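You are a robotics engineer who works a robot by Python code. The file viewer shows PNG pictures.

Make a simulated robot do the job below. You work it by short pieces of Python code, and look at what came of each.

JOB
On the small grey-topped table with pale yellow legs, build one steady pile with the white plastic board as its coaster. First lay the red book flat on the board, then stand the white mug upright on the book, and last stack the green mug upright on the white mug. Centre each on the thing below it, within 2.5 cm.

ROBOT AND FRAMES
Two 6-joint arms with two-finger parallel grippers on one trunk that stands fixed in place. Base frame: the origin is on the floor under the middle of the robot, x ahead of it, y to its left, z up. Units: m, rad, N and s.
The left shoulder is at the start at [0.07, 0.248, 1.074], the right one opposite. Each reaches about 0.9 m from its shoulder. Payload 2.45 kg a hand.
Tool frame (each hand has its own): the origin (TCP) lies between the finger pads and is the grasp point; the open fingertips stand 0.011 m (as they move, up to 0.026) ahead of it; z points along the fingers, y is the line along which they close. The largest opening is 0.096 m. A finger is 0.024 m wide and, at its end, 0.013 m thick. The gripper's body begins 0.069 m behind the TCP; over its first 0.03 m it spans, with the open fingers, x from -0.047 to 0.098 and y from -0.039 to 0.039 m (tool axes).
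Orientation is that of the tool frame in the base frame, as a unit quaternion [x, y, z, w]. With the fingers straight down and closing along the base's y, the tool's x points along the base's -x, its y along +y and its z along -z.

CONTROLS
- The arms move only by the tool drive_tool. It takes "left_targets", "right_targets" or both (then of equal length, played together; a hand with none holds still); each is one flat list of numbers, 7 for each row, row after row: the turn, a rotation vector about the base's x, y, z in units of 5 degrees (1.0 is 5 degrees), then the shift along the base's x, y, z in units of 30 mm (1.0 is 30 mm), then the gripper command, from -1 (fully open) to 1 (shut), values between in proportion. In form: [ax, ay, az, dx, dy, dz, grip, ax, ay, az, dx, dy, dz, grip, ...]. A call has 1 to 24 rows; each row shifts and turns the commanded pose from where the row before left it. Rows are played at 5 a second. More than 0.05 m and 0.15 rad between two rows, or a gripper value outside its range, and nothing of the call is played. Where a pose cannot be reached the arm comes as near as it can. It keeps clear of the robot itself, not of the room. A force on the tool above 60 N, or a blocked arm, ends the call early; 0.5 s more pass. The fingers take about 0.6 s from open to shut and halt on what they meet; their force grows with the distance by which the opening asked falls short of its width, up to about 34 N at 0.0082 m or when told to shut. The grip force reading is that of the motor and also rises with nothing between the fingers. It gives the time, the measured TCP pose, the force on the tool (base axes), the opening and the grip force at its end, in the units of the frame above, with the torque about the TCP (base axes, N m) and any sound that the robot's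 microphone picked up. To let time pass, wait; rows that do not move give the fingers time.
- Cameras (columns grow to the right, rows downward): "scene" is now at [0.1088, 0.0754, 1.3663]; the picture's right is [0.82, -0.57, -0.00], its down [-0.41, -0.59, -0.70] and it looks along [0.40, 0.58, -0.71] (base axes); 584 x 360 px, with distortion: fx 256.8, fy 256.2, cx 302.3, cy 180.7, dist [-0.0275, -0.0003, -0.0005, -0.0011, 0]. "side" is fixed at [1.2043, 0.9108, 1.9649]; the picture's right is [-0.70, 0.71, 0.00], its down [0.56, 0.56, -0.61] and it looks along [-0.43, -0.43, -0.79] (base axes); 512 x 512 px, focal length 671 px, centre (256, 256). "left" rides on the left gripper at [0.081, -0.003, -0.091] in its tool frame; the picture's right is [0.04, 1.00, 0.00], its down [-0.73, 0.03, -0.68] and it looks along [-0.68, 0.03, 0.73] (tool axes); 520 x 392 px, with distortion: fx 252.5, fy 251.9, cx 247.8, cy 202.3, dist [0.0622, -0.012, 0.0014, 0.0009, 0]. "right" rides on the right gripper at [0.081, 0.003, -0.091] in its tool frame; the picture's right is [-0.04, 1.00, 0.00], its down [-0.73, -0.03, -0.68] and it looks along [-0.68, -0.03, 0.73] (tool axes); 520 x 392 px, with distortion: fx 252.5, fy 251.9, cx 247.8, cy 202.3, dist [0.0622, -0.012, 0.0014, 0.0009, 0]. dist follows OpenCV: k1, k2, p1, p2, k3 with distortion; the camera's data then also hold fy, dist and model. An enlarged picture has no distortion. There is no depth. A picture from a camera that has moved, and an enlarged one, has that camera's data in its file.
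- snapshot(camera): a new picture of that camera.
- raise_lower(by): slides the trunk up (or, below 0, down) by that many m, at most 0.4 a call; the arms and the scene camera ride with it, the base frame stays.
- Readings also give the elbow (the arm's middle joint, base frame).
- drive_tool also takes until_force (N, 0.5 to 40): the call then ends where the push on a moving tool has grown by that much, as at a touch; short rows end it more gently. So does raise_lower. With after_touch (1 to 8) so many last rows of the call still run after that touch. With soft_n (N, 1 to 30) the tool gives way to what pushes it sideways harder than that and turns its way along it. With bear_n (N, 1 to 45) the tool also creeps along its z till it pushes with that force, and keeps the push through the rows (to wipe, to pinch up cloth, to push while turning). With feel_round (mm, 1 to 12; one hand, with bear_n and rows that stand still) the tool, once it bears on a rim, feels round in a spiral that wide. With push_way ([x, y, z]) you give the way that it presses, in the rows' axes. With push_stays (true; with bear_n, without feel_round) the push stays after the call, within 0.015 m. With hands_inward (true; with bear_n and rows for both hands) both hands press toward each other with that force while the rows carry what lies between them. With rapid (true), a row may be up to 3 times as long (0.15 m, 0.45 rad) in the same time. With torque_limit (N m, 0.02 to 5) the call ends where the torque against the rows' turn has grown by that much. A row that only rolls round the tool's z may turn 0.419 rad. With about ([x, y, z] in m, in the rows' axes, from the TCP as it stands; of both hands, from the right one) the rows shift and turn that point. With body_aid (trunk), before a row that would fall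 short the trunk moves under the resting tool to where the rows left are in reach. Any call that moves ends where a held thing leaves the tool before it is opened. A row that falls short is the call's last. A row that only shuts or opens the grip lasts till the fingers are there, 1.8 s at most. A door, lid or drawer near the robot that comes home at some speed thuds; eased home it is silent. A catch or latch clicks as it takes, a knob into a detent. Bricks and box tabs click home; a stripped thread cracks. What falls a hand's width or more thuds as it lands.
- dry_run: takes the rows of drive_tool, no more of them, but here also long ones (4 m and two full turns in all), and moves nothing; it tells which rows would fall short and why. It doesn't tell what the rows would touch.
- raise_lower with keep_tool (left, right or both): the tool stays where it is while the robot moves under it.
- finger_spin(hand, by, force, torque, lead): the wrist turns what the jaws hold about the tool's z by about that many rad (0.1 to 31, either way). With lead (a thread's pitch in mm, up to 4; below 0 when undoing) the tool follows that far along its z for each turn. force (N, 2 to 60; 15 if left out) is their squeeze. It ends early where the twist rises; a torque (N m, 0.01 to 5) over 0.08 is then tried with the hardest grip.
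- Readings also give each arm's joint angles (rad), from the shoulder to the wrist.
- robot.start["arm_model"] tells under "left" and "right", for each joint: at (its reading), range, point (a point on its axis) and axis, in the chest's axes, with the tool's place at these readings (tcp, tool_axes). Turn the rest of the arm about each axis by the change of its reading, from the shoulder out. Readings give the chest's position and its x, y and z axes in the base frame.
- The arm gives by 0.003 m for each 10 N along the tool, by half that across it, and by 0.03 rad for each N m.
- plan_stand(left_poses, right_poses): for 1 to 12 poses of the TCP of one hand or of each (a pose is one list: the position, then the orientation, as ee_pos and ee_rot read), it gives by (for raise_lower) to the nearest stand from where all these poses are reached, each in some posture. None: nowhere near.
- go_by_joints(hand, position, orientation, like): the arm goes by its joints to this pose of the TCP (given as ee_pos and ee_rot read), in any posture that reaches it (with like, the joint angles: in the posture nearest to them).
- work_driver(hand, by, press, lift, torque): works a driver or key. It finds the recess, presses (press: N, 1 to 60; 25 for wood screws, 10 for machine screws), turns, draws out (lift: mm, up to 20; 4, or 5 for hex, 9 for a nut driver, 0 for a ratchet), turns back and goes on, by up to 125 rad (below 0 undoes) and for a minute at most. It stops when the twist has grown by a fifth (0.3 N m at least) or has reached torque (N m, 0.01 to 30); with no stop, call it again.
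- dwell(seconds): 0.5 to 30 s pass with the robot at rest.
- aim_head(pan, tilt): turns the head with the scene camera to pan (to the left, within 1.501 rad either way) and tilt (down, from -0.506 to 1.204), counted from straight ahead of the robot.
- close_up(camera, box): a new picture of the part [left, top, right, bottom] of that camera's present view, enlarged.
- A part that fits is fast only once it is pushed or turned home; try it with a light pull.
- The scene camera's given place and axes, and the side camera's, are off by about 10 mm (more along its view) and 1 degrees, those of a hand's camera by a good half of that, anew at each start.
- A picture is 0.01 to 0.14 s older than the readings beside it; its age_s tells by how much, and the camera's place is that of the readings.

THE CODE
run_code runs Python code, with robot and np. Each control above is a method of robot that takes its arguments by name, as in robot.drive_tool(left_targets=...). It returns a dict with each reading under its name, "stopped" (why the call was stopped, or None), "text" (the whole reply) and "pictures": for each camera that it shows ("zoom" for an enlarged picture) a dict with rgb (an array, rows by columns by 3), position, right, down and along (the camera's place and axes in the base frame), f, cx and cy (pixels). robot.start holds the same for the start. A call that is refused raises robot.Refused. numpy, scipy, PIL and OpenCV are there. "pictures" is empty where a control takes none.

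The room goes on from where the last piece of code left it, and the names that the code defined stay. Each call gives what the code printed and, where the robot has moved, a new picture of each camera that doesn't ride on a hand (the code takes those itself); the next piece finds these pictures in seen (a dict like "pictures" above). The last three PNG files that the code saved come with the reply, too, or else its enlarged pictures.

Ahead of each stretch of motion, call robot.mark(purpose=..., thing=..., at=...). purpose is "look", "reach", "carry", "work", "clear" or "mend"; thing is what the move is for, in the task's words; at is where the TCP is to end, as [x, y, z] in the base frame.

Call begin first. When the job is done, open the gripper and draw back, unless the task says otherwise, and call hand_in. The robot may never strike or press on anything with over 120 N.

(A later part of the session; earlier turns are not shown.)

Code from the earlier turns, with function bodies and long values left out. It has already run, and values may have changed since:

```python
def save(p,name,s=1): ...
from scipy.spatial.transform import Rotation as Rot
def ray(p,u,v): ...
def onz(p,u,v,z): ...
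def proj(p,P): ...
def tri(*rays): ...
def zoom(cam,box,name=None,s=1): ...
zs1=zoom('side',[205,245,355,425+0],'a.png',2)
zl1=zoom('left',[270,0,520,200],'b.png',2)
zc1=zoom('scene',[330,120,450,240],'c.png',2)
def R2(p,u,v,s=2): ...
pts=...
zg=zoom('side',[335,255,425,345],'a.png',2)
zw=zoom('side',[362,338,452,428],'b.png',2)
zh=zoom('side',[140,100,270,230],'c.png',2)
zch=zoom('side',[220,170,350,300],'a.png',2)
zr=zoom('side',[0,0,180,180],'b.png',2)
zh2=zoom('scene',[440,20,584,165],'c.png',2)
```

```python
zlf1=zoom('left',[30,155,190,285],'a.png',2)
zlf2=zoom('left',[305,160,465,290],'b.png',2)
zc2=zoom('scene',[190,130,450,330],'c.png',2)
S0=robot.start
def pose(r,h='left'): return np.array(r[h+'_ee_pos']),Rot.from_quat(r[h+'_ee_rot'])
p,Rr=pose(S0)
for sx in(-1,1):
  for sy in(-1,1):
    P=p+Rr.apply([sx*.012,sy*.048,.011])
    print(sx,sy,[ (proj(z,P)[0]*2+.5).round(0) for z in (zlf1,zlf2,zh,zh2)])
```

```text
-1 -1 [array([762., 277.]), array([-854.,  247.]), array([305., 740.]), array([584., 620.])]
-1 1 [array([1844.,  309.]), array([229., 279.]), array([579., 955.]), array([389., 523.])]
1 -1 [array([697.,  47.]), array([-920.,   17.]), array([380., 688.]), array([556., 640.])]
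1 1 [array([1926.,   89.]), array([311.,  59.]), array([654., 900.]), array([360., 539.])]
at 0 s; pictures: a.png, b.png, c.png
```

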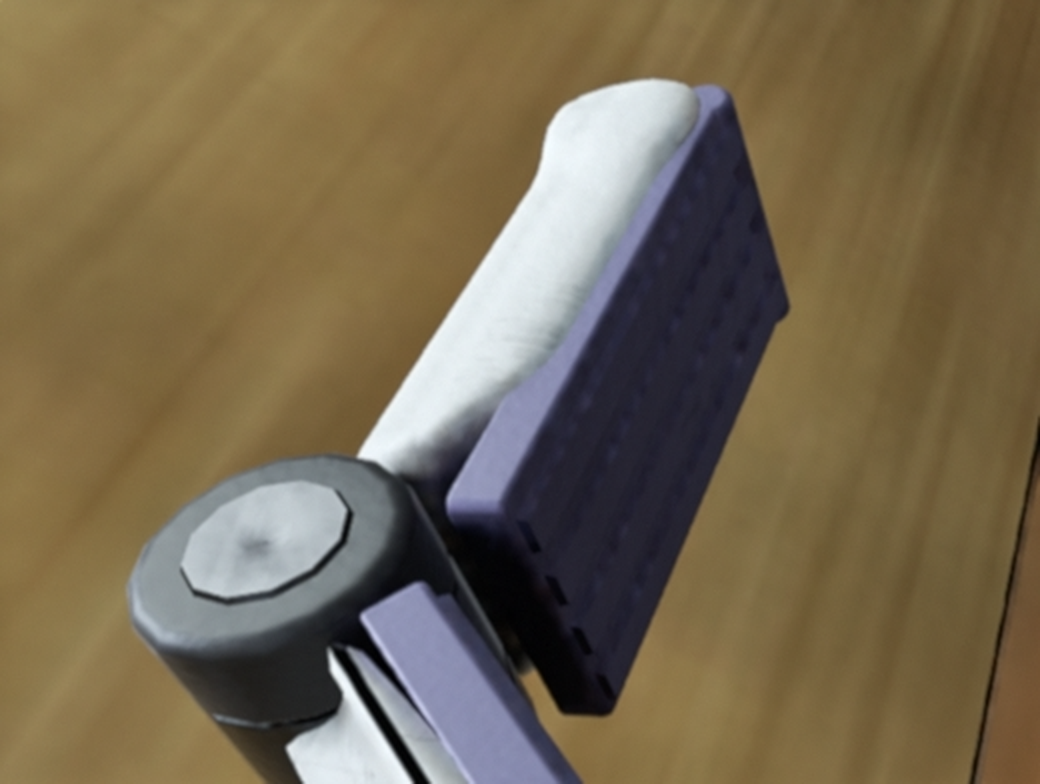

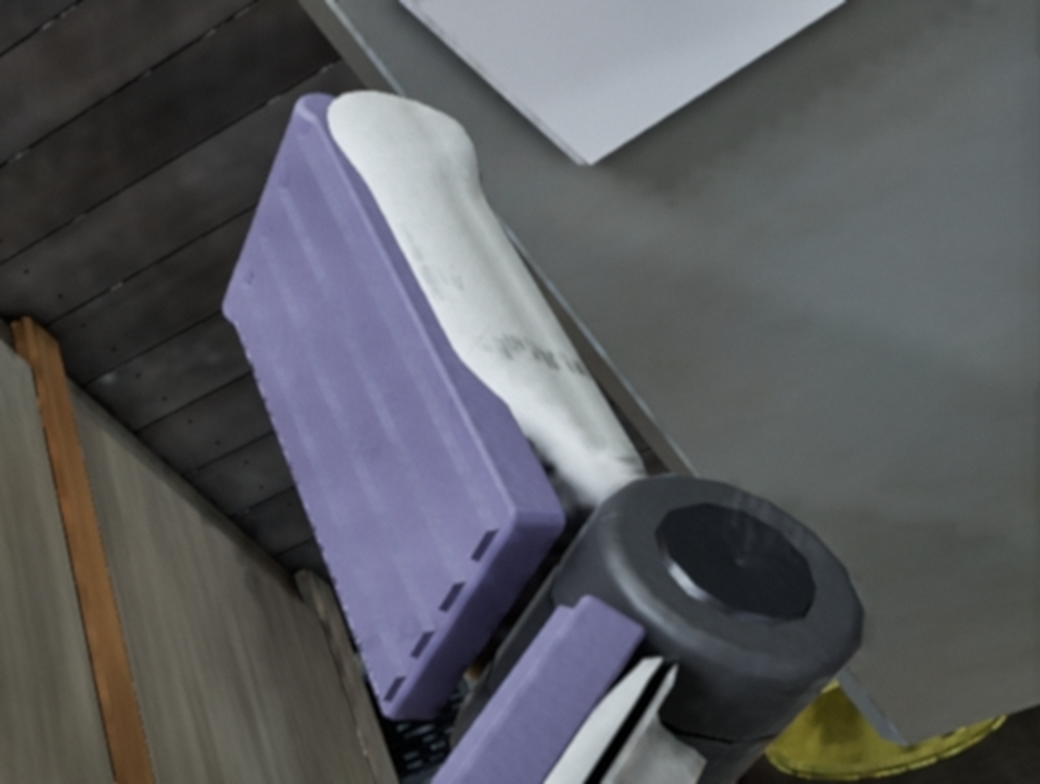

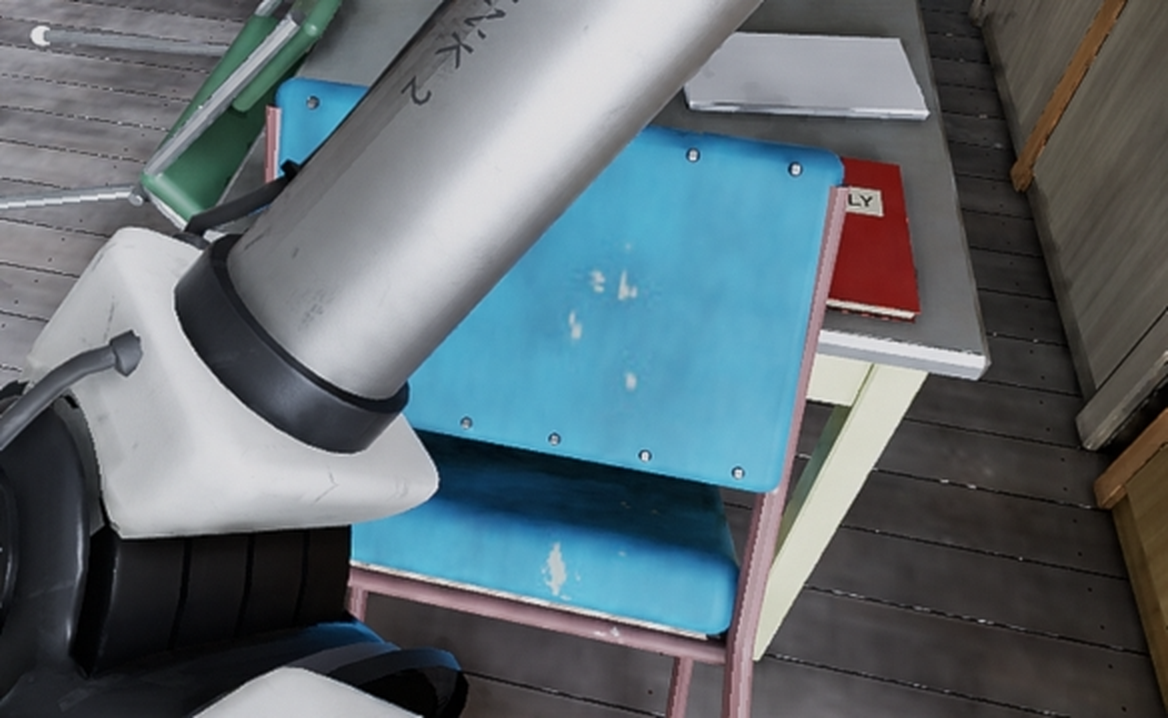

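```python
from scipy.optimize import least_squares
CAL={c:np.zeros(6) for c in('side','scene','left')}
def cor(p,cam,c=None):
    c=CAL[cam] if c is None else c
    M=np.stack([p['right'],p['down'],p['along']],1)
    M2=M@Rot.from_rotvec(c[3:]).as_matrix()
    q=dict(p);q['position']=np.array(p['position'])+M@c[:3];q['right'],q['down'],q['along']=M2.T
    return q
def px(u,v,s=2): return np.array([(u+.5)/s-.5,(v+.5)/s-.5])
OBS=[] # (name,cam,pic,uv,sigma_px)
def add(name,cam,pic,u,v,sig=1.0,s=2): OBS.append((name,cam,pic,px(u,v,s),sig))
camof={id(zs1):'side',id(zl1):'left',id(zc1):'scene'}
for k,v in pts.items():
    for (z,u,w) in v: add(k,camof[id(z)],z,u,w,0.7 if 'label' in k or 'book' in k else 2.0)
add('bolt1','side',zch,580,449,1.5);add('bolt1','scene',zc1,525,344,1)
add('bolt2','side',zch,849,450,1.5);add('bolt2','scene',zc1,353,320,1)
add('bolt6','scene',zc2,312,102,1)
TOBS=[] # tool-fixed: (kind,sx,sy,pose,cam,pic,uv,sig)
PL=pose(S0);PR=pose(S0,'right')
def tadd(kind,sx,sy,ps,cam,pic,u,v,sig=2.0,s=2): TOBS.append((kind,sx,sy,ps,cam,pic,px(u,v,s),sig))
tadd('tip',1,-1,PL,'left',zlf1,726,90);tadd('tip',-1,-1,PL,'left',zlf1,790,312)
tadd('tip',1,1,PL,'left',zlf2,299,97);tadd('tip',-1,1,PL,'left',zlf2,221,312)
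tadd('heel',1,-1,PL,'left',zlf1,502,508);tadd('heel',-1,-1,PL,'left',zlf1,613,712)
tadd('heel',1,1,PL,'left',zlf2,514,516);tadd('heel',-1,1,PL,'left',zlf2,384,716)
tadd('kn',1,-1,PL,'left',zlf1,264,540);tadd('kn',1,1,PL,'left',zlf2,738,560)
tadd('tip',-1,-1,PL,'side',zh,267,737);tadd('tip',1,-1,PL,'side',zh,341,692);tadd('kn',-1,1,PL,'side',zh,567,850)
tadd('tip',1,1,PL,'scene',zh2,414,543);tadd('tip',-1,1,PL,'scene',zh2,445,530);tadd('tip',1,-1,PL,'scene',zh2,626,654)
tadd('kn',1,1,PL,'scene',zh2,435,441,1);tadd('kn',1,-1,PL,'scene',zh2,724,573,1)
tadd('tip',-1,-1,PR,'side',zr,166,502);tadd('tip',1,-1,PR,'side',zr,217,477)
LEVEL=[['book_far_out','book_far_spine','book_near_out','label_far_out','label_near_out','label_far_in'],['board_near_out','board_far_out','board_near_in'],['bolt1','bolt2']]
PT={}
def bundle(verbose=True):
    global TP
    names=sorted({o[0] for o in OBS if sum(1 for q in OBS if q[0]==o[0])>1})
    cams=list(CAL)
    x0=[CAL[c] for c in cams]+[np.array([.011,.048,.011]),np.array([.011,.048,-.025]),np.array([.015,.062,-.028])]
    for n in names: x0.append(tri(*[ray(cor(o[2],o[1]),*o[3]) for o in OBS if o[0]==n])[0])
    x0=np.concatenate(x0)
    def un(x):
        C={c:x[6*i:6*i+6] for i,c in enumerate(cams)};k=6*len(cams)
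        T={'tip':x[k:k+3],'heel':x[k+3:k+6],'kn':x[k+6:k+9]};k+=9
        return C,T,{n:x[k+3*i:k+3*i+3] for i,n in enumerate(names)}
    def f(x):
        C,T,P=un(x);r=[];cache={}
        def cc(pic,cam):
            if id(pic) not in cache: cache[id(pic)]=cor(pic,cam,C[cam])
            return cache[id(pic)]
        for n,cam,pic,uv,sg in OBS:
            if n in P: r+=list((proj(cc(pic,cam),P[n])[0]-uv)/sg)
        for kind,sx,sy,ps,cam,pic,uv,sg in TOBS:
            r+=list((proj(cc(pic,cam),ps[0]+ps[1].apply(T[kind]*[sx,sy,1]))[0]-uv)/sg)
        for c in cams:
            k=.55 if c=='left' else 1
            r+=list(C[c]/(k*np.array([.007,.007,.012,.012,.012,.012])))
        r+=list((T['tip']-[.011,.048,.011])/[.001,.0005,.001]);r.append((T['heel'][1]-.048)/.0005);r.append((T['heel'][0]-T['tip'][0])/.0003)
        for L in LEVEL:
            zz=np.array([P[n][2] for n in L if n in P]); r+=list((zz-zz.mean())/.0005)
        return np.array(r)
    s=least_squares(f,x0,loss='soft_l1',f_scale=2,x_scale=.01)
    C,T,P=un(s.x);CAL.update(C);PT.update(P);TP=T
    sd=np.sqrt(np.diag(np.linalg.inv(s.jac.T@s.jac)));_,_,Ps=un(sd)
    print('rms',np.sqrt(np.mean(s.fun**2)),'max',abs(s.fun).max(),abs(s.fun).argmax())
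    if verbose:
        for c in cams: print(c,C[c])
        print(T)
        for n in names: print(n,P[n],Ps[n])
bundle()
```

```text
rms 0.48042332614770344 max 2.03996973605689 106
side [ 0.0008 -0.0016  0.0034 -0.0009  0.0066 -0.0047]
scene [-0.0047  0.0004  0.0245  0.005  -0.0075 -0.015 ]
left [-0.0005 -0.0022 -0.0033  0.0041 -0.002   0.001 ]
{'tip': array([0.0119, 0.0477, 0.0109]), 'heel': array([ 0.0116,  0.0489, -0.031 ]), 'kn': array([ 0.0129,  0.0602, -0.0351])}
board_far_out [0.8668 0.5067 0.7878] [0.002  0.0019 0.0026]
board_near_in [0.6162 0.5514 0.7877] [0.0021 0.0023 0.0026]
board_near_out [0.7969 0.4144 0.7876] [0.0018 0.0016 0.0026]
bolt1 [0.5157 0.3521 0.9165] [0.0014 0.0013 0.0019]
bolt2 [0.4668 0.4016 0.9165] [0.0016 0.0017 0.0019]
book_far_out [0.7107 0.3793 0.7934] [0.0012 0.0011 0.0024]
book_far_spine [0.6342 0.4563 0.7937] [0.0013 0.0015 0.0024]
book_near_out [0.5954 0.2635 0.7936] [0.0013 0.0009 0.0024]
label_far_in [0.6217 0.4164 0.7937] [0.0012 0.0013 0.0024]
label_far_out [0.671  0.3668 0.7937] [0.0012 0.001  0.0024]
label_near_out [0.6497 0.3455 0.7936] [0.0011 0.0009 0.0024]
table_corner [0.6146 0.2138 0.7791] [0.0018 0.0014 0.0032]
at 0 s; pictures: none, as the robot has not moved
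```

```python
def on(pic,cam,u,v,z,s=2): return onz(cor(pic,cam),*px(u,v,s),z)
zb=.7936
B=[on(zs1,'side',u,v,zb) for u,v in[(262,91),(548,90),(561,455),(258,456)]]
print(np.array(B),[np.linalg.norm(B[i]-B[(i+1)%4]) for i in range(4)])
# table height from the book's lower corner
for z in(.776,.778,.78,.782): print(z,on(zs1,'side',258,475,z)-B[3], on(zc1,'scene',725,601,z)-B[0])
ZT=.780
e0=on(zs1,'side',137,67,ZT);e1=on(S0['pictures']['side'],'side',495,256.7,ZT,1);e2=on(zs1,'side',104,1020,ZT)
print(e0,e1,e2)
U=(e1-e0)/np.linalg.norm(e1-e0);V=(e2-e0)/np.linalg.norm(e2-e0);print(U,V,U@V)
V=np.array([U[1],-U[0],0]);O=np.array([e0[0],e0[1],0])
def uv(P): P=np.array(P)-O;return np.stack([P@U,P@V,P[...,2]],-1)
def W(u,v,z): return O+u*U+v*V+np.array([0,0,z])
print('book',uv(np.array(B)))
BD=np.array([on(zs1,'side',u,v,.7877) for u,v in[(148,674),(795,592),(868,895),(187,990)]])
print('board',uv(BD),BD.mean(0),uv(BD.mean(0)))
print('bolts',uv(PT['bolt1']),uv(PT['bolt2']))
t=tri(R2(cor(zch,'side'),445,500),R2(cor(zc1,'scene'),600,373));print('tube top',uv(t[0]),t[1])
t=tri(R2(cor(zch,'side'),424,505),R2(cor(zc1,'scene'),617,375));print('tube top outer',uv(t[0]),t[1])
def onu(pic,cam,a,b,u,s=2):
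    o,d=ray(cor(pic,cam),*px(a,b,s));return o+d*((u-(o-O)@U)/(d@U))
uo=uv(t[0])[0]
for a,b in[(850,188),(815,350),(785,490),(755,650),(748,715)]: print('tube',uv(onu(zc2,'scene',a,b,uo)))
for a,b in[(424,505),(390,680),(305,345),(372,680)]: print('tube s',uv(onu(zch,'side',a,b,uo)))
print('low bolt',uv(onu(zc2,'scene',738,473,uv(PT['bolt1'])[0])))
def circ(P):
    A=np.c_[2*P[:,:2],np.ones(len(P))];s=np.linalg.lstsq(A,(P[:,:2]**2).sum(1),rcond=None)[0];r=np.sqrt(s[2]+s[0]**2+s[1]**2);return s[:2],r,np.std(np.linalg.norm(P[:,:2]-s[:2],axis=1))
mug={'green':(zg,[(353,400),(385,318),(470,253),(580,237),(690,263),(790,340),(839,455),(812,560),(735,622),(640,640),(520,616),(420,555),(366,476)],[(299,670),(325,748),(385,812),(490,861),(570,867),(650,848),(720,803),(748,755)]),
'white':(zw,[(349,380),(380,280),(450,207),(570,179),(690,200),(800,270),(865,365),(882,460),(850,565),(770,630),(660,657),(540,637),(440,572),(372,480)],[(277,620),(295,690),(345,763),(430,828),(560,857),(660,835),(712,803),(745,762)])}
for k,(z,rim,bot) in mug.items():
    for h in(.07,.075,.08,.085,.09): print(k,h,circ(np.array([on(z,'side',a,b,ZT+h) for a,b in rim])))
    for h in(0,.004,.008): print(k,'bot',h,circ(np.array([on(z,'side',a,b,ZT+h) for a,b in bot])))
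```

```text
[[0.5954 0.2635 0.7936]
 [0.5174 0.341  0.7936]
 [0.6341 0.4562 0.7936]
 [0.711  0.3796 0.7936]] [np.float64(0.10996334316462567), np.float64(0.16407066500400108), np.float64(0.10856558023471323), np.float64(0.16388316659949967)]
0.776 [-0.0018 -0.0022 -0.0176] [ 0.0035  0.0019 -0.0176]
0.778 [-0.0009 -0.0013 -0.0156] [ 0.0018  0.0013 -0.0156]
0.78 [-0.0001 -0.0004 -0.0136] [ 0.0001  0.0007 -0.0136]
0.782 [ 0.0007  0.0005 -0.0116] [-0.0016  0.0001 -0.0116]
[0.6146 0.213  0.78  ] [0.1721 0.6564 0.78  ] [0.8918 0.4922 0.78  ]
[-0.7064  0.7078  0.    ] [0.7046 0.7096 0.    ] 0.004464909682768635
book [[0.0493 0.022  0.7936]
 [0.1592 0.0216 0.7936]
 [0.1584 0.1856 0.7936]
 [0.0498 0.1859 0.7936]]
board [[0.0128 0.2703 0.7877]
 [0.239  0.2384 0.7877]
 [0.255  0.3534 0.7877]
 [0.029  0.3865 0.7877]] [0.7409 0.5283 0.7877] [0.1339 0.3121 0.7877]
bolts [0.1683 0.0282 0.9165] [0.2379 0.0286 0.9165]
tube top [0.1343 0.033  0.9014] [0.0003277924129520015, 0.0003277924129520033]
tube top outer [0.1281 0.034  0.9008] [0.0004520271807656816, 0.00045202718076590276]
tube [0.1281 0.0321 0.902 ]
tube [ 0.1281 -0.0268  0.7913]
tube [ 0.1281 -0.0843  0.685 ]
tube [ 0.1281 -0.1643  0.5678]
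tube [ 0.1281 -0.2048  0.5415]
tube s [0.1281 0.0417 0.91  ]
tube s [ 0.1281 -0.0993  0.6521]
tube s [ 0.1281 -1.4251 -0.7068]
tube s [ 0.1281 -0.2273  0.4853]
low bolt [ 0.1683 -0.0922  0.7123]
green 0.07 (array([0.4664, 0.5683]), np.float64(0.0429396629337536), np.float64(0.0004282569067919887))
green 0.075 (array([0.4697, 0.5698]), np.float64(0.04274679527504496), np.float64(0.00042633334937919803))
green 0.08 (array([0.473 , 0.5713]), np.float64(0.04255392761634054), np.float64(0.0004244097919664427))
green 0.085 (array([0.4763, 0.5729]), np.float64(0.04236105995763516), np.float64(0.00042248623455365495))
green 0.09 (array([0.4796, 0.5744]), np.float64(0.042168192298920236), np.float64(0.00042056267714086533))
green bot 0 (array([0.4709, 0.5701]), np.float64(0.04225406745105628), np.float64(0.0002110786070015206))
green bot 0.004 (array([0.4734, 0.5712]), np.float64(0.04211121947631126), np.float64(0.00021036501530871188))
green bot 0.008 (array([0.4758, 0.5724]), np.float64(0.04196837150157958), np.float64(0.00020965142361589897))
white 0.07 (array([0.5733, 0.7176]), np.float64(0.04305944390928151), np.float64(0.00024637882510087256))
white 0.075 (array([0.5761, 0.7184]), np.float64(0.042866038242701944), np.float64(0.00024527219072357457))
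white 0.08 (array([0.579 , 0.7193]), np.float64(0.04267263257613324), np.float64(0.0002441655563462656))
white 0.085 (array([0.5818, 0.7202]), np.float64(0.04247922690957426), np.float64(0.00024305892196898614))
white 0.09 (array([0.5846, 0.721 ]), np.float64(0.042285821242993606), np.float64(0.0002419522875916692))
white bot 0 (array([0.5777, 0.7186]), np.float64(0.04169352741162509), np.float64(0.00012930164571938146))
white bot 0.004 (array([0.5798, 0.7193]), np.float64(0.04155257444994613), np.float64(0.00012886451672008772))
white bot 0.008 (array([0.5819, 0.7199]), np.float64(0.04141162148827775), np.float64(0.0001284273877207827))
at 0 s; pictures: none, as the robot has not moved
```

```python
AM=S0['arm_model']['left']
at=np.array(AM['at']);rng=np.array(AM['range']);JP=np.array(AM['point']);JA=np.array(AM['axis'])
CH0=np.array(S0['chest position']);CA=np.array(S0['chest axes']).T
def fk(q,dz=0):
    Rm=np.eye(3);t=np.zeros(3);P=[];A=[]
    for i in range(7):
        P.append(Rm@JP[i]+t);A.append(Rm@JA[i])
        if i==2: continue
        Ri=Rot.from_rotvec(JA[i]/np.linalg.norm(JA[i])*(q[i]-at[i])).as_matrix()
        t=t+Rm@(JP[i]-Ri@JP[i]);Rm=Rm@Ri
    c=CH0+[0,0,dz]
    return CA@(Rm@AM['tcp']+t)+c,Rot.from_matrix(CA@Rm@np.array(AM['tool_axes']).T),np.array(P)@CA.T+c,np.array(A)@CA.T
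idx=[0,1,3,4,5,6]
def ik(p,Rr,q0,dz=0):
    def f(x):
        q=np.zeros(7);q[idx]=x;a,b,_,_=fk(q,dz)
        return np.r_[a-p,.2*(b*Rr.inv()).as_rotvec()]
    s=least_squares(f,np.clip(np.array(q0)[idx],rng[idx,0]+1e-4,rng[idx,1]-1e-4),bounds=(rng[idx,0],rng[idx,1]))
    q=np.zeros(7);q[idx]=s.x;return q,np.linalg.norm(s.fun)
print(fk(at)[0],fk(at)[2])
Z=np.array([0,0,1.])
def head(psi): return np.sin(np.radians(psi))*U+np.cos(np.radians(psi))*V
def Rside(psi,th,cam=1):
    z=head(psi)*np.cos(np.radians(th))-Z*np.sin(np.radians(th));x=cam*head(psi+90)
    return Rot.from_matrix(np.stack([x,np.cross(z,x),z],1))
def Rtop(psi,lean):
    z=head(psi)*np.sin(np.radians(lean))-Z*np.cos(np.radians(lean));y=head(psi+90)
    return Rot.from_matrix(np.stack([np.cross(y,z),y,z],1))
for dz in(0,.05,.1,.15,.2):
    print('dz',dz)
    for nm,p,Rr in[('pickD0',W(.055,-.04,.787),Rside(0,0)),('pickD15',W(.045,-.04,.787),Rside(15,0)),('pickP0',W(-.019,.035,.787),Rside(0,0)),('pickP15',W(-.022,.035,.787),Rside(15,0)),('place',W(.102,.244,.82),Rside(25,12))]:
        q,e=ik(p,Rr,[1.5,-.2,0,1.2,-2,-1.2,1],dz);print('  ',nm,q.round(2),round(e,4),'elbow',uv(fk(q,dz)[2][3]).round(2),'wrist',uv(fk(q,dz)[2][5]).round(2))
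# wardrobe
sd=S0['pictures']['side'];rc=S0['pictures']['right']
for a,b in[(78,340),(45,500),(103,188),(80,310)]: print('floor line',uv(on(sd,'side',a,b,0,1)))
for a,b in[(465,105),(645,285),(392,5)]: print('floor line R',uv(onz(rc,a/2,b/2,0)))
print('right tcp',uv(PR[0]))
```

```text
[0.6747 0.2482 1.0477] [[0.0694 0.176  1.0737]
 [0.0694 0.2483 1.0737]
 [0.1519 0.2483 1.1506]
 [0.3652 0.2484 1.3075]
 [0.4695 0.2485 1.3108]
 [0.6735 0.2485 1.2543]
 [0.6737 0.2484 1.1993]]
dz 0
   pickD0 [ 1.66 -0.4   0.    1.82 -2.02 -1.68  1.73] 0.0395 elbow [ 0.06 -0.22  1.07] wrist [ 0.08 -0.22  0.76]
   pickD15 [ 1.6  -0.4   0.    1.51 -1.72 -1.67  1.49] 0.0552 elbow [ 0.06 -0.22  1.05] wrist [ 0.01 -0.19  0.75]
   pickP0 [ 1.69 -0.4   0.    1.48 -1.94 -1.45  1.4 ] 0.0007 elbow [ 0.06 -0.22  1.09] wrist [-0.02 -0.17  0.79]
   pickP15 [ 1.62 -0.4   0.    1.22 -1.68 -1.52  1.18] 0.0064 elbow [ 0.06 -0.22  1.06] wrist [-0.07 -0.16  0.78]
   place [ 1.73  0.04  0.    1.13 -1.78 -1.19  0.97] 0.0 elbow [ 0.15 -0.09  1.1 ] wrist [0.02 0.06 0.86]
dz 0.05
   pickD0 [ 1.54 -0.4   0.    1.68 -1.99 -1.68  1.69] 0.0245 elbow [ 0.06 -0.22  1.08] wrist [ 0.07 -0.23  0.77]
   pickD15 [ 1.48 -0.4   0.    1.39 -1.72 -1.68  1.46] 0.0385 elbow [ 0.06 -0.22  1.06] wrist [ 0.   -0.21  0.76]
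   pickP0 [ 1.55 -0.37  0.    1.35 -1.99 -1.49  1.38] 0.0 elbow [ 0.07 -0.21  1.09] wrist [-0.02 -0.17  0.79]
   pickP15 [ 1.48 -0.38  0.    1.08 -1.72 -1.55  1.16] 0.0 elbow [ 0.07 -0.22  1.06] wrist [-0.08 -0.16  0.79]
   place [ 1.6   0.03  0.    1.   -1.77 -1.18  0.97] 0.0 elbow [ 0.15 -0.09  1.1 ] wrist [0.02 0.06 0.86]
dz 0.1
   pickD0 [ 1.43 -0.4   0.    1.53 -1.96 -1.67  1.64] 0.0074 elbow [ 0.07 -0.23  1.09] wrist [ 0.06 -0.24  0.78]
   pickD15 [ 1.37 -0.4   0.    1.26 -1.72 -1.67  1.43] 0.0198 elbow [ 0.07 -0.23  1.07] wrist [-0.   -0.22  0.77]
   pickP0 [ 1.4  -0.33  0.    1.17 -2.03 -1.52  1.33] 0.0 elbow [ 0.08 -0.2   1.08] wrist [-0.02 -0.17  0.79]
   pickP15 [ 1.3  -0.35  0.    0.86 -1.78 -1.57  1.1 ] 0.0 elbow [ 0.08 -0.22  1.05] wrist [-0.08 -0.16  0.79]
   place [ 1.45  0.03  0.    0.82 -1.76 -1.18  0.94] 0.0 elbow [ 0.16 -0.09  1.1 ] wrist [0.02 0.06 0.86]
dz 0.15
   pickD0 [ 1.29 -0.37  0.    1.36 -2.   -1.68  1.58] 0.0 elbow [ 0.08 -0.22  1.1 ] wrist [ 0.06 -0.25  0.79]
   pickD15 [ 1.25 -0.4   0.    1.11 -1.73 -1.67  1.39] 0.0 elbow [ 0.08 -0.24  1.09] wrist [-0.01 -0.24  0.79]
   pickP0 [ 1.23 -0.3   0.    0.94 -2.08 -1.51  1.26] 0.0 elbow [ 0.1  -0.21  1.07] wrist [-0.02 -0.17  0.79]
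   pickP15 [ 1.07 -0.31  0.    0.48 -1.86 -1.55  0.95] 0.0 elbow [ 0.12 -0.23  1.02] wrist [-0.08 -0.16  0.79]
   place [ 1.24  0.03  0.    0.51 -1.71 -1.16  0.83] 0.0 elbow [ 0.17 -0.11  1.07] wrist [0.02 0.06 0.86]
dz 0.2
   pickD0 [ 1.13 -0.32  0.    1.14 -2.07 -1.68  1.49] 0.0 elbow [ 0.11 -0.23  1.09] wrist [ 0.06 -0.25  0.79]
   pickD15 [ 1.07 -0.35  0.    0.84 -1.82 -1.68  1.28] 0.0 elbow [ 0.11 -0.25  1.08] wrist [-0.01 -0.24  0.79]
   pickP0 [ 1.01 -0.26  0.    0.58 -2.14 -1.45  1.13] 0.0 elbow [ 0.14 -0.23  1.05] wrist [-0.02 -0.17  0.79]
   pickP15 [ 0.87 -0.29  0.    0.18 -1.92 -1.45  0.85] 0.0176 elbow [ 0.15 -0.26  1.02] wrist [-0.06 -0.17  0.8 ]
   place [ 1.03  0.03  0.    0.18 -1.65 -1.09  0.7 ] 0.0135 elbow [ 0.2  -0.13  1.06] wrist [0.03 0.05 0.87]
floor line [-0.4968 -0.2453  0.    ]
floor line [-0.5094  0.2843  0.    ]
floor line [-0.5055 -0.9434 -0.    ]
floor line [-0.5084 -0.365   0.    ]
floor line R [-0.529 -0.215  0.   ]
floor line R [-0.5228  0.349   0.    ]
floor line R [-0.503  -0.3975  0.    ]
right tcp [-0.3714 -0.2796  1.0105]
at 0 s; pictures: none, as the robot has not moved
```

```python
from scipy.spatial.transform import Slerp, RotationSpline
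from scipy.interpolate import PchipInterpolator
def tipz(g):
    d=g/2-.008;L=.0608;return .026-(L-np.sqrt(L*L-d*d))
def boxpts(lo,hi,n=4):
    return np.array(np.meshgrid(*[np.linspace(a,b,n) for a,b in zip(lo,hi)])).reshape(3,-1).T
def parts(p,Rr,g,q,dz):
    t=tipz(g);D={}
    f=np.vstack([boxpts([-.012,g/2,t-.045],[.012,g/2+.013,t],3)]);D['finger']=(np.vstack([f,f*[1,-1,1]]),0)
    k=np.array([[x,s*(g/2+.012),t-.046] for x in(-.006,.006) for s in(-1,1)]);D['knuckle']=(k,.0095)
    D['body']=(boxpts([-.047,-.039,-.125],[.03,.039,-.069]),0)
    D['cam']=(boxpts([.066,-.02,-.12],[.104,.02,-.075],3),0)
    D['flange']=(np.array([[0,0,z] for z in(-.13,-.15,-.17)]),.045)
    D={k:(p+Rr.apply(a),r) for k,(a,r) in D.items()}
    _,_,P,A=fk(q,dz)
    D['wrist']=(np.array([P[5]+s*A[5] for s in(-.02,0,.02)]),.052)
    D['fore']=(np.linspace(P[4],P[5],10),.05)
    D['elbow']=(np.linspace(P[3],P[4],4),.065)
    D['upper']=(np.linspace(P[1],P[3],8),.06)
    return D
def sdbox(X,lo,hi):
    d=np.maximum(np.array(lo)-X,X-np.array(hi));return np.linalg.norm(np.maximum(d,0),axis=1)+np.minimum(d.max(1),0)
def sdcyl(P,c,r,z0,z1):
    return sdbox(np.c_[np.linalg.norm(P[:,:2]-c[:2],axis=1),P[:,2]],[-1,z0],[r,z1])
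def sdchair(P):
    X=uv(P);a=np.radians(29);s=X[:,1]*np.sin(a)+(X[:,2]-.78)*np.cos(a);n=X[:,1]*np.cos(a)-(X[:,2]-.78)*np.sin(a)
    return sdbox(np.c_[X[:,0],s,n],[.126,-.4,-.045],[.57,.155,0])
MG=np.array([.472,.571]);MW=np.array([.578,.719])
OBST={'chair':sdchair,'table':lambda P:sdbox(uv(P),[-.003,-.003,.755],[.68,1.1,ZT]),
 'green':lambda P:sdcyl(P,MG,.043,ZT,ZT+.08),'white':lambda P:sdcyl(P,MW,.043,ZT,ZT+.08)}
def check(path,q0,dz,show=True,skip=()):
    q=np.array(q0);best={};Q=[];E=[]
    for i,(p,Rr,g) in enumerate(path):
        q,e=ik(p,Rr,q,dz);Q.append(q);E.append(e)
        for k,(P,r) in parts(p,Rr,g,q,dz).items():
            for o,f in OBST.items():
                if o in skip: continue
                d=f(P).min()-r
                if d<best.get((k,o),(9,))[0]: best[(k,o)]=(d,i)
    Q=np.array(Q)
    if show:
        print('n',len(path),'maxerr',round(max(E),4),'at',int(np.argmax(E)),'qmin',Q.min(0).round(2),'qmax',Q.max(0).round(2),'maxstep',np.abs(np.diff(np.vstack([q0,Q]),axis=0)).max(0).round(2))
        print('   ',[(k,round(float(v[0]),3),v[1]) for k,v in sorted(best.items(),key=lambda a:a[1][0])[:6]])
    return q
def spline(keys,v=.035,w=.11,nmin=3):
    P=np.array([k[0] for k in keys]);Rs=Rot.concatenate([k[1] for k in keys]);G=np.array([k[2] for k in keys])
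    c=[max(np.linalg.norm(P[i+1]-P[i])/v,(Rs[i+1]*Rs[i].inv()).magnitude()/w,.5) for i in range(len(P)-1)]
    T=np.r_[0,np.cumsum(c)];fp=PchipInterpolator(T,uv(P));fg=PchipInterpolator(T,G)
    fr=PchipInterpolator(T,(Rs*Rs[0].inv()).as_rotvec())
    n=max(nmin,int(np.ceil(T[-1]))+2)
    while True:
        sp=np.minimum(1,np.minimum(np.arange(n)+.7,n-np.arange(n)-.4)/2.5);s=np.cumsum(sp)/sp.sum()*T[-1]
        out=[(W(*fp(t)),Rot.from_rotvec(fr(t))*Rs[0],float(fg(t))) for t in s]
        al=[keys[0]]+out
        if all(np.linalg.norm(b[0]-a[0])<.047 and (b[1]*a[1].inv()).magnitude()<.143 for a,b in zip(al,al[1:])): return out
        n+=1
def gcmd(g): return float(np.clip(1-2*g/.096,-1,1))
def rows(start,path):
    p,Rr=start[:2];o=[]
    for a,b,g in path:
        o+=list((b*Rr.inv()).as_rotvec()/np.radians(5))+list((a-p)/.03)+[gcmd(g)];p,Rr=a,b
    return [float(x) for x in o]
Rpush=Rtop(-90,0);print(Rpush.as_matrix().T)
for dz in(0,.04,.08):
    print('== dz',dz)
    st=(PL[0]+[0,0,dz],PL[1],.096)
    q=check(spline([st,(W(.18,.135,.93),Rpush,.075),(W(.182,.13,.803),Rpush,.075)]),at,dz)
    q=check(spline([(W(.182,.13,.803),Rpush,.075),(W(.085,.13,.803),Rpush,.075)]),q,dz)
    q=check(spline([(W(.085,.13,.803),Rpush,.075),(W(.085,.125,.85),Rside(0,80),.07),(W(-.02,.02,.87),Rside(12,30),.06),(W(-.042,-.025,.787),Rside(15,0),.05)]),q,dz)
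    q=check(spline([(W(-.042,-.025,.787),Rside(15,0),.05),(W(-.026,.035,.787),Rside(15,0),.05)]),q,dz)
    q=check(spline([(W(-.026,.035,.787),Rside(15,0),.012),(W(-.026,.04,.85),Rside(15,6),.012),(W(.04,.22,.86),Rside(25,12),.012),(W(.08,.25,.82),Rside(25,12),.012)]),q,dz)
```

```text
[[-0.7064  0.7078  0.    ]
 [ 0.7078  0.7064  0.    ]
 [ 0.      0.     -1.    ]]
== dz 0
n 15 maxerr 0.0 at 1 qmin [ 2.17  0.02  0.    1.03 -0.43 -1.29 -0.83] qmax [ 2.45  0.46  0.    1.51 -0.01 -0.66 -0.05] maxstep [0.06 0.07 0.   0.1  0.06 0.07 0.16]
    [(('knuckle', 'chair'), 0.003, 10), (('finger', 'table'), 0.005, 14), (('finger', 'chair'), 0.011, 8), (('flange', 'chair'), 0.013, 14), (('body', 'chair'), 0.017, 13), (('cam', 'green'), 0.031, 14)]
n 5 maxerr 0.0 at 1 qmin [ 2.04  0.24  0.    1.26 -0.38 -0.77 -0.89] qmax [ 2.16  0.43  0.    1.49 -0.15 -0.66 -0.84] maxstep [0.05 0.07 0.   0.09 0.09 0.04 0.02]
    [(('finger', 'table'), 0.005, 0), (('flange', 'chair'), 0.013, 1), (('body', 'chair'), 0.017, 1), (('cam', 'chair'), 0.036, 3), (('knuckle', 'chair'), 0.036, 1), (('cam', 'green'), 0.039, 0)]
n 17 maxerr 0.0708 at 13 qmin [ 1.45 -0.4   0.    0.99 -1.73 -1.69 -0.85] qmax [ 2.25  0.23  0.    1.7  -0.19 -0.45  1.12] maxstep [0.19 0.11 0.   0.18 0.22 0.25 0.3 ]
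    [(('cam', 'chair'), -0.006, 4), (('body', 'chair'), 0.012, 2), (('finger', 'table'), 0.013, 0), (('flange', 'chair'), 0.025, 0), (('knuckle', 'chair'), 0.032, 2), (('finger', 'chair'), 0.036, 2)]
n 4 maxerr 0.0526 at 0 qmin [ 1.48 -0.4   0.    1.04 -1.72 -1.66  1.11] qmax [ 1.61 -0.4   0.    1.19 -1.68 -1.52  1.16] maxstep [0.06 0.   0.   0.08 0.02 0.07 0.03]
    [(('finger', 'table'), 0.005, 3), (('knuckle', 'table'), 0.014, 3), (('body', 'table'), 0.038, 3), (('cam', 'table'), 0.052, 3), (('flange', 'table'), 0.06, 3), (('cam', 'chair'), 0.071, 3)]
n 12 maxerr 0.0242 at 2 qmin [ 1.64 -0.4   0.    1.01 -1.72 -1.5   0.83] qmax [ 1.86  0.01  0.    1.37 -1.56 -1.18  1.16] maxstep [0.09 0.08 0.   0.1  0.05 0.08 0.08]
    [(('finger', 'table'), 0.005, 0), (('knuckle', 'table'), 0.013, 0), (('body', 'table'), 0.016, 11), (('wrist', 'table'), 0.018, 11), (('flange', 'table'), 0.022, 11), (('fore', 'table'), 0.033, 11)]
== dz 0.04
n 15 maxerr 0.0 at 1 qmin [ 2.08  0.02  0.    1.03 -0.42 -1.28 -0.86] qmax [ 2.42  0.45  0.    1.5  -0.01 -0.59 -0.05] maxstep [0.07 0.07 0.   0.1  0.06 0.07 0.16]
    [(('knuckle', 'chair'), 0.003, 10), (('finger', 'table'), 0.005, 14), (('finger', 'chair'), 0.011, 10), (('flange', 'chair'), 0.013, 14), (('body', 'chair'), 0.017, 13), (('cam', 'green'), 0.031, 14)]
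n 5 maxerr 0.0 at 1 qmin [ 1.96  0.23  0.    1.23 -0.35 -0.72 -0.9 ] qmax [ 2.07  0.42  0.    1.46 -0.13 -0.6  -0.87] maxstep [0.04 0.07 0.   0.09 0.09 0.05 0.02]
    [(('finger', 'table'), 0.005, 0), (('flange', 'chair'), 0.013, 1), (('body', 'chair'), 0.017, 1), (('cam', 'chair'), 0.036, 3), (('knuckle', 'chair'), 0.036, 1), (('cam', 'green'), 0.039, 0)]
n 17 maxerr 0.0603 at 13 qmin [ 1.35 -0.4   0.    0.89 -1.75 -1.69 -0.87] qmax [ 2.17  0.23  0.    1.68 -0.17 -0.4   1.14] maxstep [0.18 0.1  0.   0.19 0.27 0.24 0.35]
    [(('cam', 'chair'), -0.006, 4), (('body', 'chair'), 0.012, 2), (('finger', 'table'), 0.013, 0), (('flange', 'chair'), 0.025, 0), (('knuckle', 'chair'), 0.032, 2), (('finger', 'chair'), 0.036, 2)]
n 4 maxerr 0.039 at 0 qmin [ 1.38 -0.4   0.    0.93 -1.74 -1.66  1.1 ] qmax [ 1.5  -0.39  0.    1.09 -1.7  -1.54  1.16] maxstep [0.07 0.01 0.   0.09 0.03 0.06 0.03]
    [(('finger', 'table'), 0.005, 3), (('knuckle', 'table'), 0.014, 3), (('body', 'table'), 0.038, 3), (('cam', 'table'), 0.052, 3), (('flange', 'table'), 0.06, 3), (('cam', 'chair'), 0.071, 3)]
n 12 maxerr 0.0144 at 2 qmin [ 1.55 -0.4   0.    0.89 -1.72 -1.51  0.84] qmax [ 1.76  0.01  0.    1.31 -1.59 -1.18  1.16] maxstep [0.09 0.08 0.   0.1  0.04 0.07 0.08]
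    [(('finger', 'table'), 0.005, 0), (('knuckle', 'table'), 0.013, 0), (('body', 'table'), 0.016, 11), (('wrist', 'table'), 0.018, 11), (('flange', 'table'), 0.022, 11), (('fore', 'table'), 0.033, 11)]
== dz 0.08
n 15 maxerr 0.0 at 1 qmin [ 1.98  0.02  0.    1.03 -0.42 -1.28 -0.9 ] qmax [ 2.39  0.45  0.    1.5  -0.01 -0.54 -0.05] maxstep [0.08 0.07 0.   0.11 0.06 0.08 0.16]
    [(('finger', 'table'), 0.005, 14), (('knuckle', 'chair'), 0.006, 10), (('finger', 'chair'), 0.011, 9), (('flange', 'chair'), 0.013, 14), (('body', 'chair'), 0.017, 13), (('cam', 'green'), 0.031, 14)]
n 5 maxerr 0.0 at 1 qmin [ 1.87  0.23  0.    1.18 -0.3  -0.68 -0.93] qmax [ 1.97  0.4   0.    1.41 -0.1  -0.55 -0.9 ] maxstep [0.04 0.07 0.   0.09 0.08 0.05 0.01]
    [(('finger', 'table'), 0.005, 0), (('flange', 'chair'), 0.013, 1), (('body', 'chair'), 0.017, 1), (('cam', 'chair'), 0.036, 3), (('knuckle', 'chair'), 0.036, 1), (('cam', 'green'), 0.039, 0)]
n 17 maxerr 0.048 at 13 qmin [ 1.24 -0.4   0.    0.76 -1.78 -1.68 -0.88] qmax [ 2.08  0.22  0.    1.64 -0.15 -0.37  1.15] maxstep [0.17 0.1  0.   0.2  0.32 0.22 0.4 ]
    [(('cam', 'chair'), -0.006, 4), (('body', 'chair'), 0.012, 2), (('finger', 'table'), 0.013, 0), (('flange', 'chair'), 0.025, 0), (('knuckle', 'chair'), 0.032, 2), (('finger', 'chair'), 0.036, 2)]
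n 4 maxerr 0.024 at 0 qmin [ 1.28 -0.4   0.    0.81 -1.76 -1.66  1.07] qmax [ 1.37 -0.36  0.    0.94 -1.73 -1.56  1.12] maxstep [0.07 0.03 0.   0.11 0.03 0.06 0.04]
    [(('finger', 'table'), 0.005, 3), (('knuckle', 'table'), 0.014, 3), (('body', 'table'), 0.038, 3), (('cam', 'table'), 0.052, 3), (('flange', 'table'), 0.06, 3), (('cam', 'chair'), 0.071, 3)]
n 12 maxerr 0.0031 at 2 qmin [ 1.42 -0.4   0.    0.74 -1.73 -1.54  0.83] qmax [ 1.65  0.01  0.    1.21 -1.62 -1.18  1.16] maxstep [0.12 0.07 0.   0.13 0.06 0.07 0.08]
    [(('finger', 'table'), 0.005, 0), (('knuckle', 'table'), 0.013, 0), (('body', 'table'), 0.016, 11), (('wrist', 'table'), 0.018, 11), (('flange', 'table'), 0.022, 11), (('fore', 'chair'), 0.032, 11)]
at 0 s; pictures: none, as the robot has not moved
```

```python
rng0=rng.copy();rng[1,0]=-.8
for dz in(.06,.09,.12):
    print('dz',dz)
    for nm,p in[('grasp',W(-.026,.033,.787)),('lift',W(-.026,.045,.83)),('pre back',W(-.03,-.01,.787)),('pre side',W(-.06,.033,.787))]:
        print('  ',nm,[(psi,th,ik(p,Rside(psi,th),[1.5,-.2,0,1.2,-2,-1.2,1],dz)[0][[1,3]].round(2).tolist()) for psi,th in[(0,0),(8,0),(15,0),(0,20),(8,20)]])
    for nm,p,Rr,q0 in[('place',W(.08,.26,.82),Rside(22,12),None),('rel',W(.065,.23,.83),Rside(22,40),None),
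       ('white',np.r_[MW,.85],Rtop(5,22),at),('wplace',np.array([.741,.528,.87]),Rtop(-15,22),at),('green',np.r_[MG,.85],Rtop(80,22),at),('gplace',np.array([.741,.528,.95]),Rtop(0,22),at)]:
        q,e=ik(p,Rr,q0 if q0 is not None else [1.5,-.2,0,1.2,-2,-1.2,1],dz);print('  ',nm,q.round(2),round(e,4))
rng[:]=rng0
def pl(p,Rr): return [float(x) for x in np.r_[p,Rr.as_quat()]]
print(robot.plan_stand(left_poses=[pl(W(-.026,.033,.787),Rside(10,0)),pl(W(-.03,-.01,.787),Rside(3,0)),pl(W(.08,.26,.82),Rside(22,12)),pl(W(.065,.23,.83),Rside(22,40)),pl(np.r_[MW,.85],Rtop(5,22)),pl([.741,.528,.87],Rtop(-15,22)),pl(np.r_[MG,.85],Rtop(80,22)),pl([.741,.528,.95],Rtop(0,22)),pl(W(.182,.13,.803),Rpush)])['text'])
```

```text
dz 0.06
   grasp [(0, 0, [-0.37, 1.29]), (8, 0, [-0.38, 1.16]), (15, 0, [-0.38, 1.02]), (0, 20, [-0.39, 1.47]), (8, 20, [-0.4, 1.35])]
   lift [(0, 0, [-0.37, 1.4]), (8, 0, [-0.39, 1.27]), (15, 0, [-0.39, 1.15]), (0, 20, [-0.39, 1.54]), (8, 20, [-0.4, 1.43])]
   pre back [(0, 0, [-0.45, 1.34]), (8, 0, [-0.46, 1.21]), (15, 0, [-0.46, 1.08]), (0, 20, [-0.49, 1.52]), (8, 20, [-0.5, 1.41])]
   pre side [(0, 0, [-0.38, 1.14]), (8, 0, [-0.39, 0.98]), (15, 0, [-0.39, 0.8]), (0, 20, [-0.41, 1.33]), (8, 20, [-0.42, 1.2])]
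   place [ 1.52  0.03  0.    0.84 -1.78 -1.14  0.89] 0.0
   rel [ 1.77  0.05  0.    1.06 -1.34 -0.8   0.6 ] 0.0
   white [ 2.04  0.84  0.    1.07 -0.74 -0.54  0.61] 0.0
   wplace [ 1.85  0.41  0.    0.82 -0.26 -0.64  0.29] 0.0
   green [ 2.22  0.71  0.    1.6  -1.13 -0.9   2.5 ] 0.0
   gplace [ 1.97  0.38  0.    0.81 -0.41 -0.82  0.64] 0.0
dz 0.09
   grasp [(0, 0, [-0.34, 1.18]), (8, 0, [-0.36, 1.04]), (15, 0, [-0.36, 0.89]), (0, 20, [-0.37, 1.39]), (8, 20, [-0.38, 1.27])]
   lift [(0, 0, [-0.35, 1.31]), (8, 0, [-0.36, 1.18]), (15, 0, [-0.37, 1.04]), (0, 20, [-0.37, 1.48]), (8, 20, [-0.39, 1.36])]
   pre back [(0, 0, [-0.43, 1.24]), (8, 0, [-0.43, 1.1]), (15, 0, [-0.43, 0.96]), (0, 20, [-0.47, 1.44]), (8, 20, [-0.47, 1.33])]
   pre side [(0, 0, [-0.36, 1.02]), (8, 0, [-0.37, 0.84]), (15, 0, [-0.37, 0.62]), (0, 20, [-0.39, 1.24]), (8, 20, [-0.4, 1.11])]
   place [ 1.43  0.03  0.    0.71 -1.76 -1.13  0.86] 0.0
   rel [ 1.7   0.05  0.    1.   -1.35 -0.79  0.61] 0.0
   white [ 1.95  0.82  0.    1.04 -0.65 -0.49  0.56] 0.0
   wplace [ 1.79  0.4   0.    0.79 -0.22 -0.61  0.27] 0.0
   green [ 2.14  0.69  0.    1.57 -1.12 -0.84  2.51] 0.0
   gplace [ 1.92  0.38  0.    0.8  -0.4  -0.78  0.65] 0.0
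dz 0.12
   grasp [(0, 0, [-0.32, 1.06]), (8, 0, [-0.34, 0.9]), (15, 0, [-0.34, 0.72]), (0, 20, [-0.35, 1.3]), (8, 20, [-0.36, 1.18])]
   lift [(0, 0, [-0.33, 1.21]), (8, 0, [-0.34, 1.07]), (15, 0, [-0.35, 0.92]), (0, 20, [-0.35, 1.4]), (8, 20, [-0.37, 1.29])]
   pre back [(0, 0, [-0.4, 1.12]), (8, 0, [-0.41, 0.97]), (15, 0, [-0.41, 0.8]), (0, 20, [-0.44, 1.36]), (8, 20, [-0.45, 1.24])]
   pre side [(0, 0, [-0.34, 0.87]), (8, 0, [-0.35, 0.65]), (15, 0, [-0.35, 0.18]), (0, 20, [-0.37, 1.15]), (8, 20, [-0.38, 1.0])]
   place [ 1.3   0.03  0.    0.52 -1.73 -1.12  0.79] 0.0
   rel [ 1.62  0.05  0.    0.92 -1.35 -0.79  0.61] 0.0
   white [ 1.85  0.8   0.    0.99 -0.54 -0.44  0.5 ] 0.0
   wplace [ 1.71  0.39  0.    0.73 -0.18 -0.59  0.25] 0.0
   green [ 2.05  0.67  0.    1.54 -1.1  -0.78  2.52] 0.0
   gplace [ 1.87  0.37  0.    0.79 -0.39 -0.74  0.65] 0.0
by: None
at 0 s; pictures: scene, side
```

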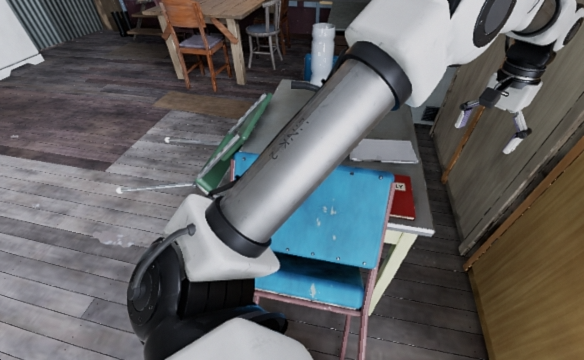

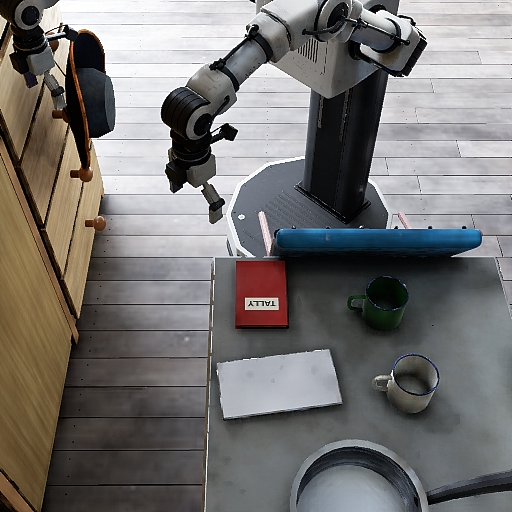

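```python
KP={'grasp':pl(W(-.026,.033,.787),Rside(10,0)),'preback':pl(W(-.03,-.01,.787),Rside(3,0)),'preside':pl(W(-.06,.033,.787),Rside(3,0)),'lift':pl(W(-.026,.045,.83),Rside(10,4)),'place':pl(W(.08,.26,.82),Rside(22,12)),'rel':pl(W(.065,.23,.83),Rside(22,40)),'white':pl(np.r_[MW,.85],Rtop(5,22)),'wplace':pl([.741,.528,.87],Rtop(-15,22)),'green':pl(np.r_[MG,.85],Rtop(80,22)),'gplace':pl([.741,.528,.95],Rtop(0,22)),'push':pl(W(.182,.13,.803),Rpush)}
for k,v in KP.items(): print(k,robot.plan_stand(left_poses=[v])['text'])
print(robot.plan_stand(left_poses=[v for k,v in KP.items() if k!='preback'])['text'])
```

```text
grasp by: 0.1
preback by: None
preside by: 0.1
lift by: 0.1
place by: -0.2
rel by: -0.1
white by: 0.0
wplace by: 0.0
green by: 0.0
gplace by: None
push by: 0.0
by: None
at 0 s; pictures: scene, side
```

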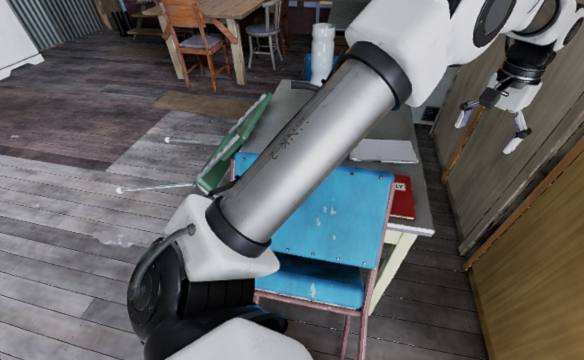

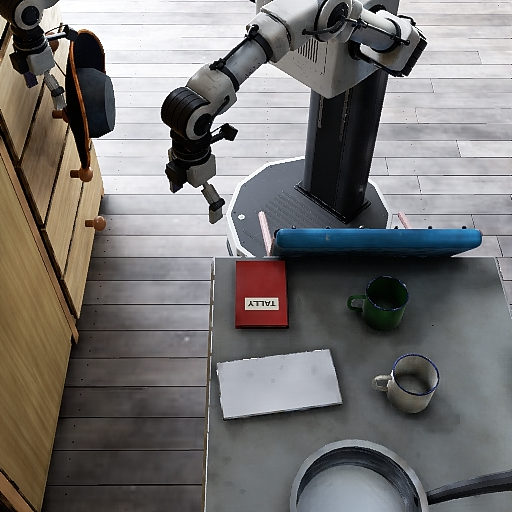

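```python
st=(PL[0],PL[1],.096)
def dry(keys,st_=None):
    r=robot.dry_run(left_targets=rows(st_ or st,keys));return r['text']
print('gplace',dry([(np.array([.741,.528,.95]),Rtop(0,22),.09)]))
print('gplace30',dry([(np.array([.741,.528,.95]),Rtop(0,30),.09)]))
print('wplace',dry([(np.array([.741,.528,.87]),Rtop(-15,22),.09)]))
print('rel,place',dry([(W(.065,.23,.83),Rside(22,40),.09),(W(.08,.26,.82),Rside(22,12),.09),(W(.0,.1,.84),Rside(10,5),.09),(W(-.026,.045,.787),Rside(5,0),.09),(W(-.026,.033,.787),Rside(10,0),.09)]))
```

```text
gplace every row is in reach
gplace30 every row is in reach
wplace every row is in reach
rel,place left hand would fall short: row 5 (row 5: joint 2 at its end (1 is at the shoulder); short by 0.006 m and 0.035 rad; the last pose is in reach with the trunk moved by 0.05 m; with body_aid the robot looks for a place from which the rows are in reach)
at 0 s; pictures: scene, side
```

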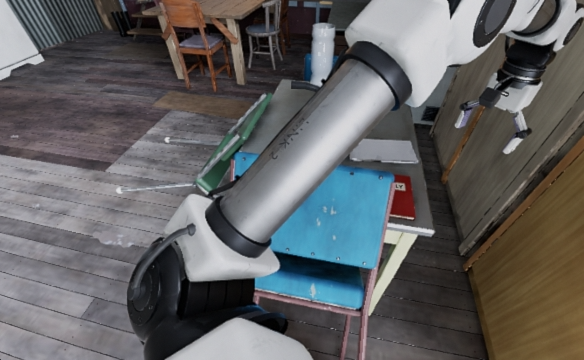

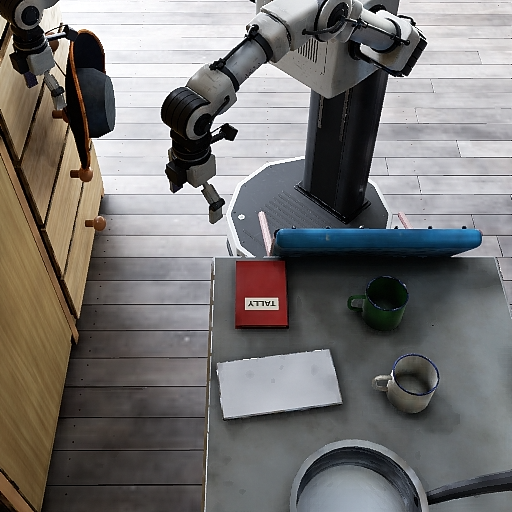

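```python
for dz in(.06,.08,.10,.12):
    d=np.array([0,0,-dz])
    print(dz,'book',dry([(W(.085,.13,.803)+d,Rpush,.075),(W(.0,.13,.86)+d,Rside(0,70),.06),(W(-.06,.08,.85)+d,Rside(0,30),.06),(W(-.062,.04,.787)+d,Rside(3,0),.05),(W(-.026,.033,.787)+d,Rside(10,0),.05),(W(-.026,.045,.83)+d,Rside(10,4),.01),(W(.08,.26,.82)+d,Rside(22,12),.01),(W(.065,.23,.83)+d,Rside(22,40),.09)]))
    print(dz,'mugs',dry([(np.r_[MW,.85]+d,Rtop(5,22),.09),(np.array([.741,.528,.87])+d,Rtop(-15,22),.09),(np.r_[MG,.85]+d,Rtop(80,22),.09),(np.array([.741,.528,.95])+d,Rtop(0,22),.09)]))
dz=.08
q=ik(W(.085,.13,.803),Rpush,at,dz)[0]
q=check(spline([(W(.085,.132,.803),Rpush,.075),(W(.083,.137,.84),Rside(0,88),.07),(W(.0,.13,.86),Rside(0,65),.06),(W(-.064,.08,.85),Rside(0,28),.06),(W(-.062,.04,.787),Rside(3,0),.05)]),q,dz)
q=check(spline([(W(-.026,.033,.787),Rside(10,0),.012),(W(-.026,.045,.835),Rside(10,5),.012),(W(.03,.2,.85),Rside(22,12),.012),(W(.07,.26,.82),Rside(22,12),.012)]),q,dz)
for a,b in[(52,42),(67,115),(87,175),(100,224)]:
    print('knob',[uv(onu(sd,'side',a,b,u,1)) for u in(-.44,-.46)])
```

```text
0.06 book every row is in reach
0.06 mugs every row is in reach
0.08 book every row is in reach
0.08 mugs every row is in reach
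0.1 book every row is in reach
0.1 mugs every row is in reach
0.12 book every row is in reach
0.12 mugs every row is in reach
n 18 maxerr 0.0 at 1 qmin [ 1.38 -0.37  0.    0.97 -1.94 -1.48 -0.92] qmax [ 1.98  0.23  0.    1.35 -0.12 -0.45  1.19] maxstep [0.11 0.08 0.   0.11 0.25 0.14 0.29]
    [(('finger', 'table'), 0.015, 0), (('cam', 'chair'), 0.017, 4), (('body', 'chair'), 0.023, 0), (('cam', 'table'), 0.03, 15), (('flange', 'chair'), 0.032, 0), (('body', 'table'), 0.04, 14)]
n 11 maxerr 0.0 at 4 qmin [ 1.43 -0.39  0.    0.69 -1.8  -1.51  0.82] qmax [ 1.63  0.02  0.    1.25 -1.67 -1.13  1.22] maxstep [0.11 0.07 0.   0.13 0.14 0.07 0.09]
    [(('finger', 'table'), 0.007, 0), (('knuckle', 'table'), 0.011, 0), (('body', 'table'), 0.016, 10), (('wrist', 'table'), 0.018, 10), (('flange', 'table'), 0.022, 10), (('fore', 'chair'), 0.029, 10)]
knob [array([-0.44  , -0.616 ,  0.9036]), array([-0.46  , -0.6748,  0.8627])]
knob [array([-0.44  , -0.5765,  0.6902]), array([-0.46  , -0.6338,  0.6411])]
knob [array([-0.44 , -0.607,  0.417]), array([-0.46  , -0.6655,  0.3573])]
knob [array([-0.44  , -0.6037,  0.179 ]), array([-0.46  , -0.662 ,  0.1101])]
at 0 s; pictures: scene, side
```

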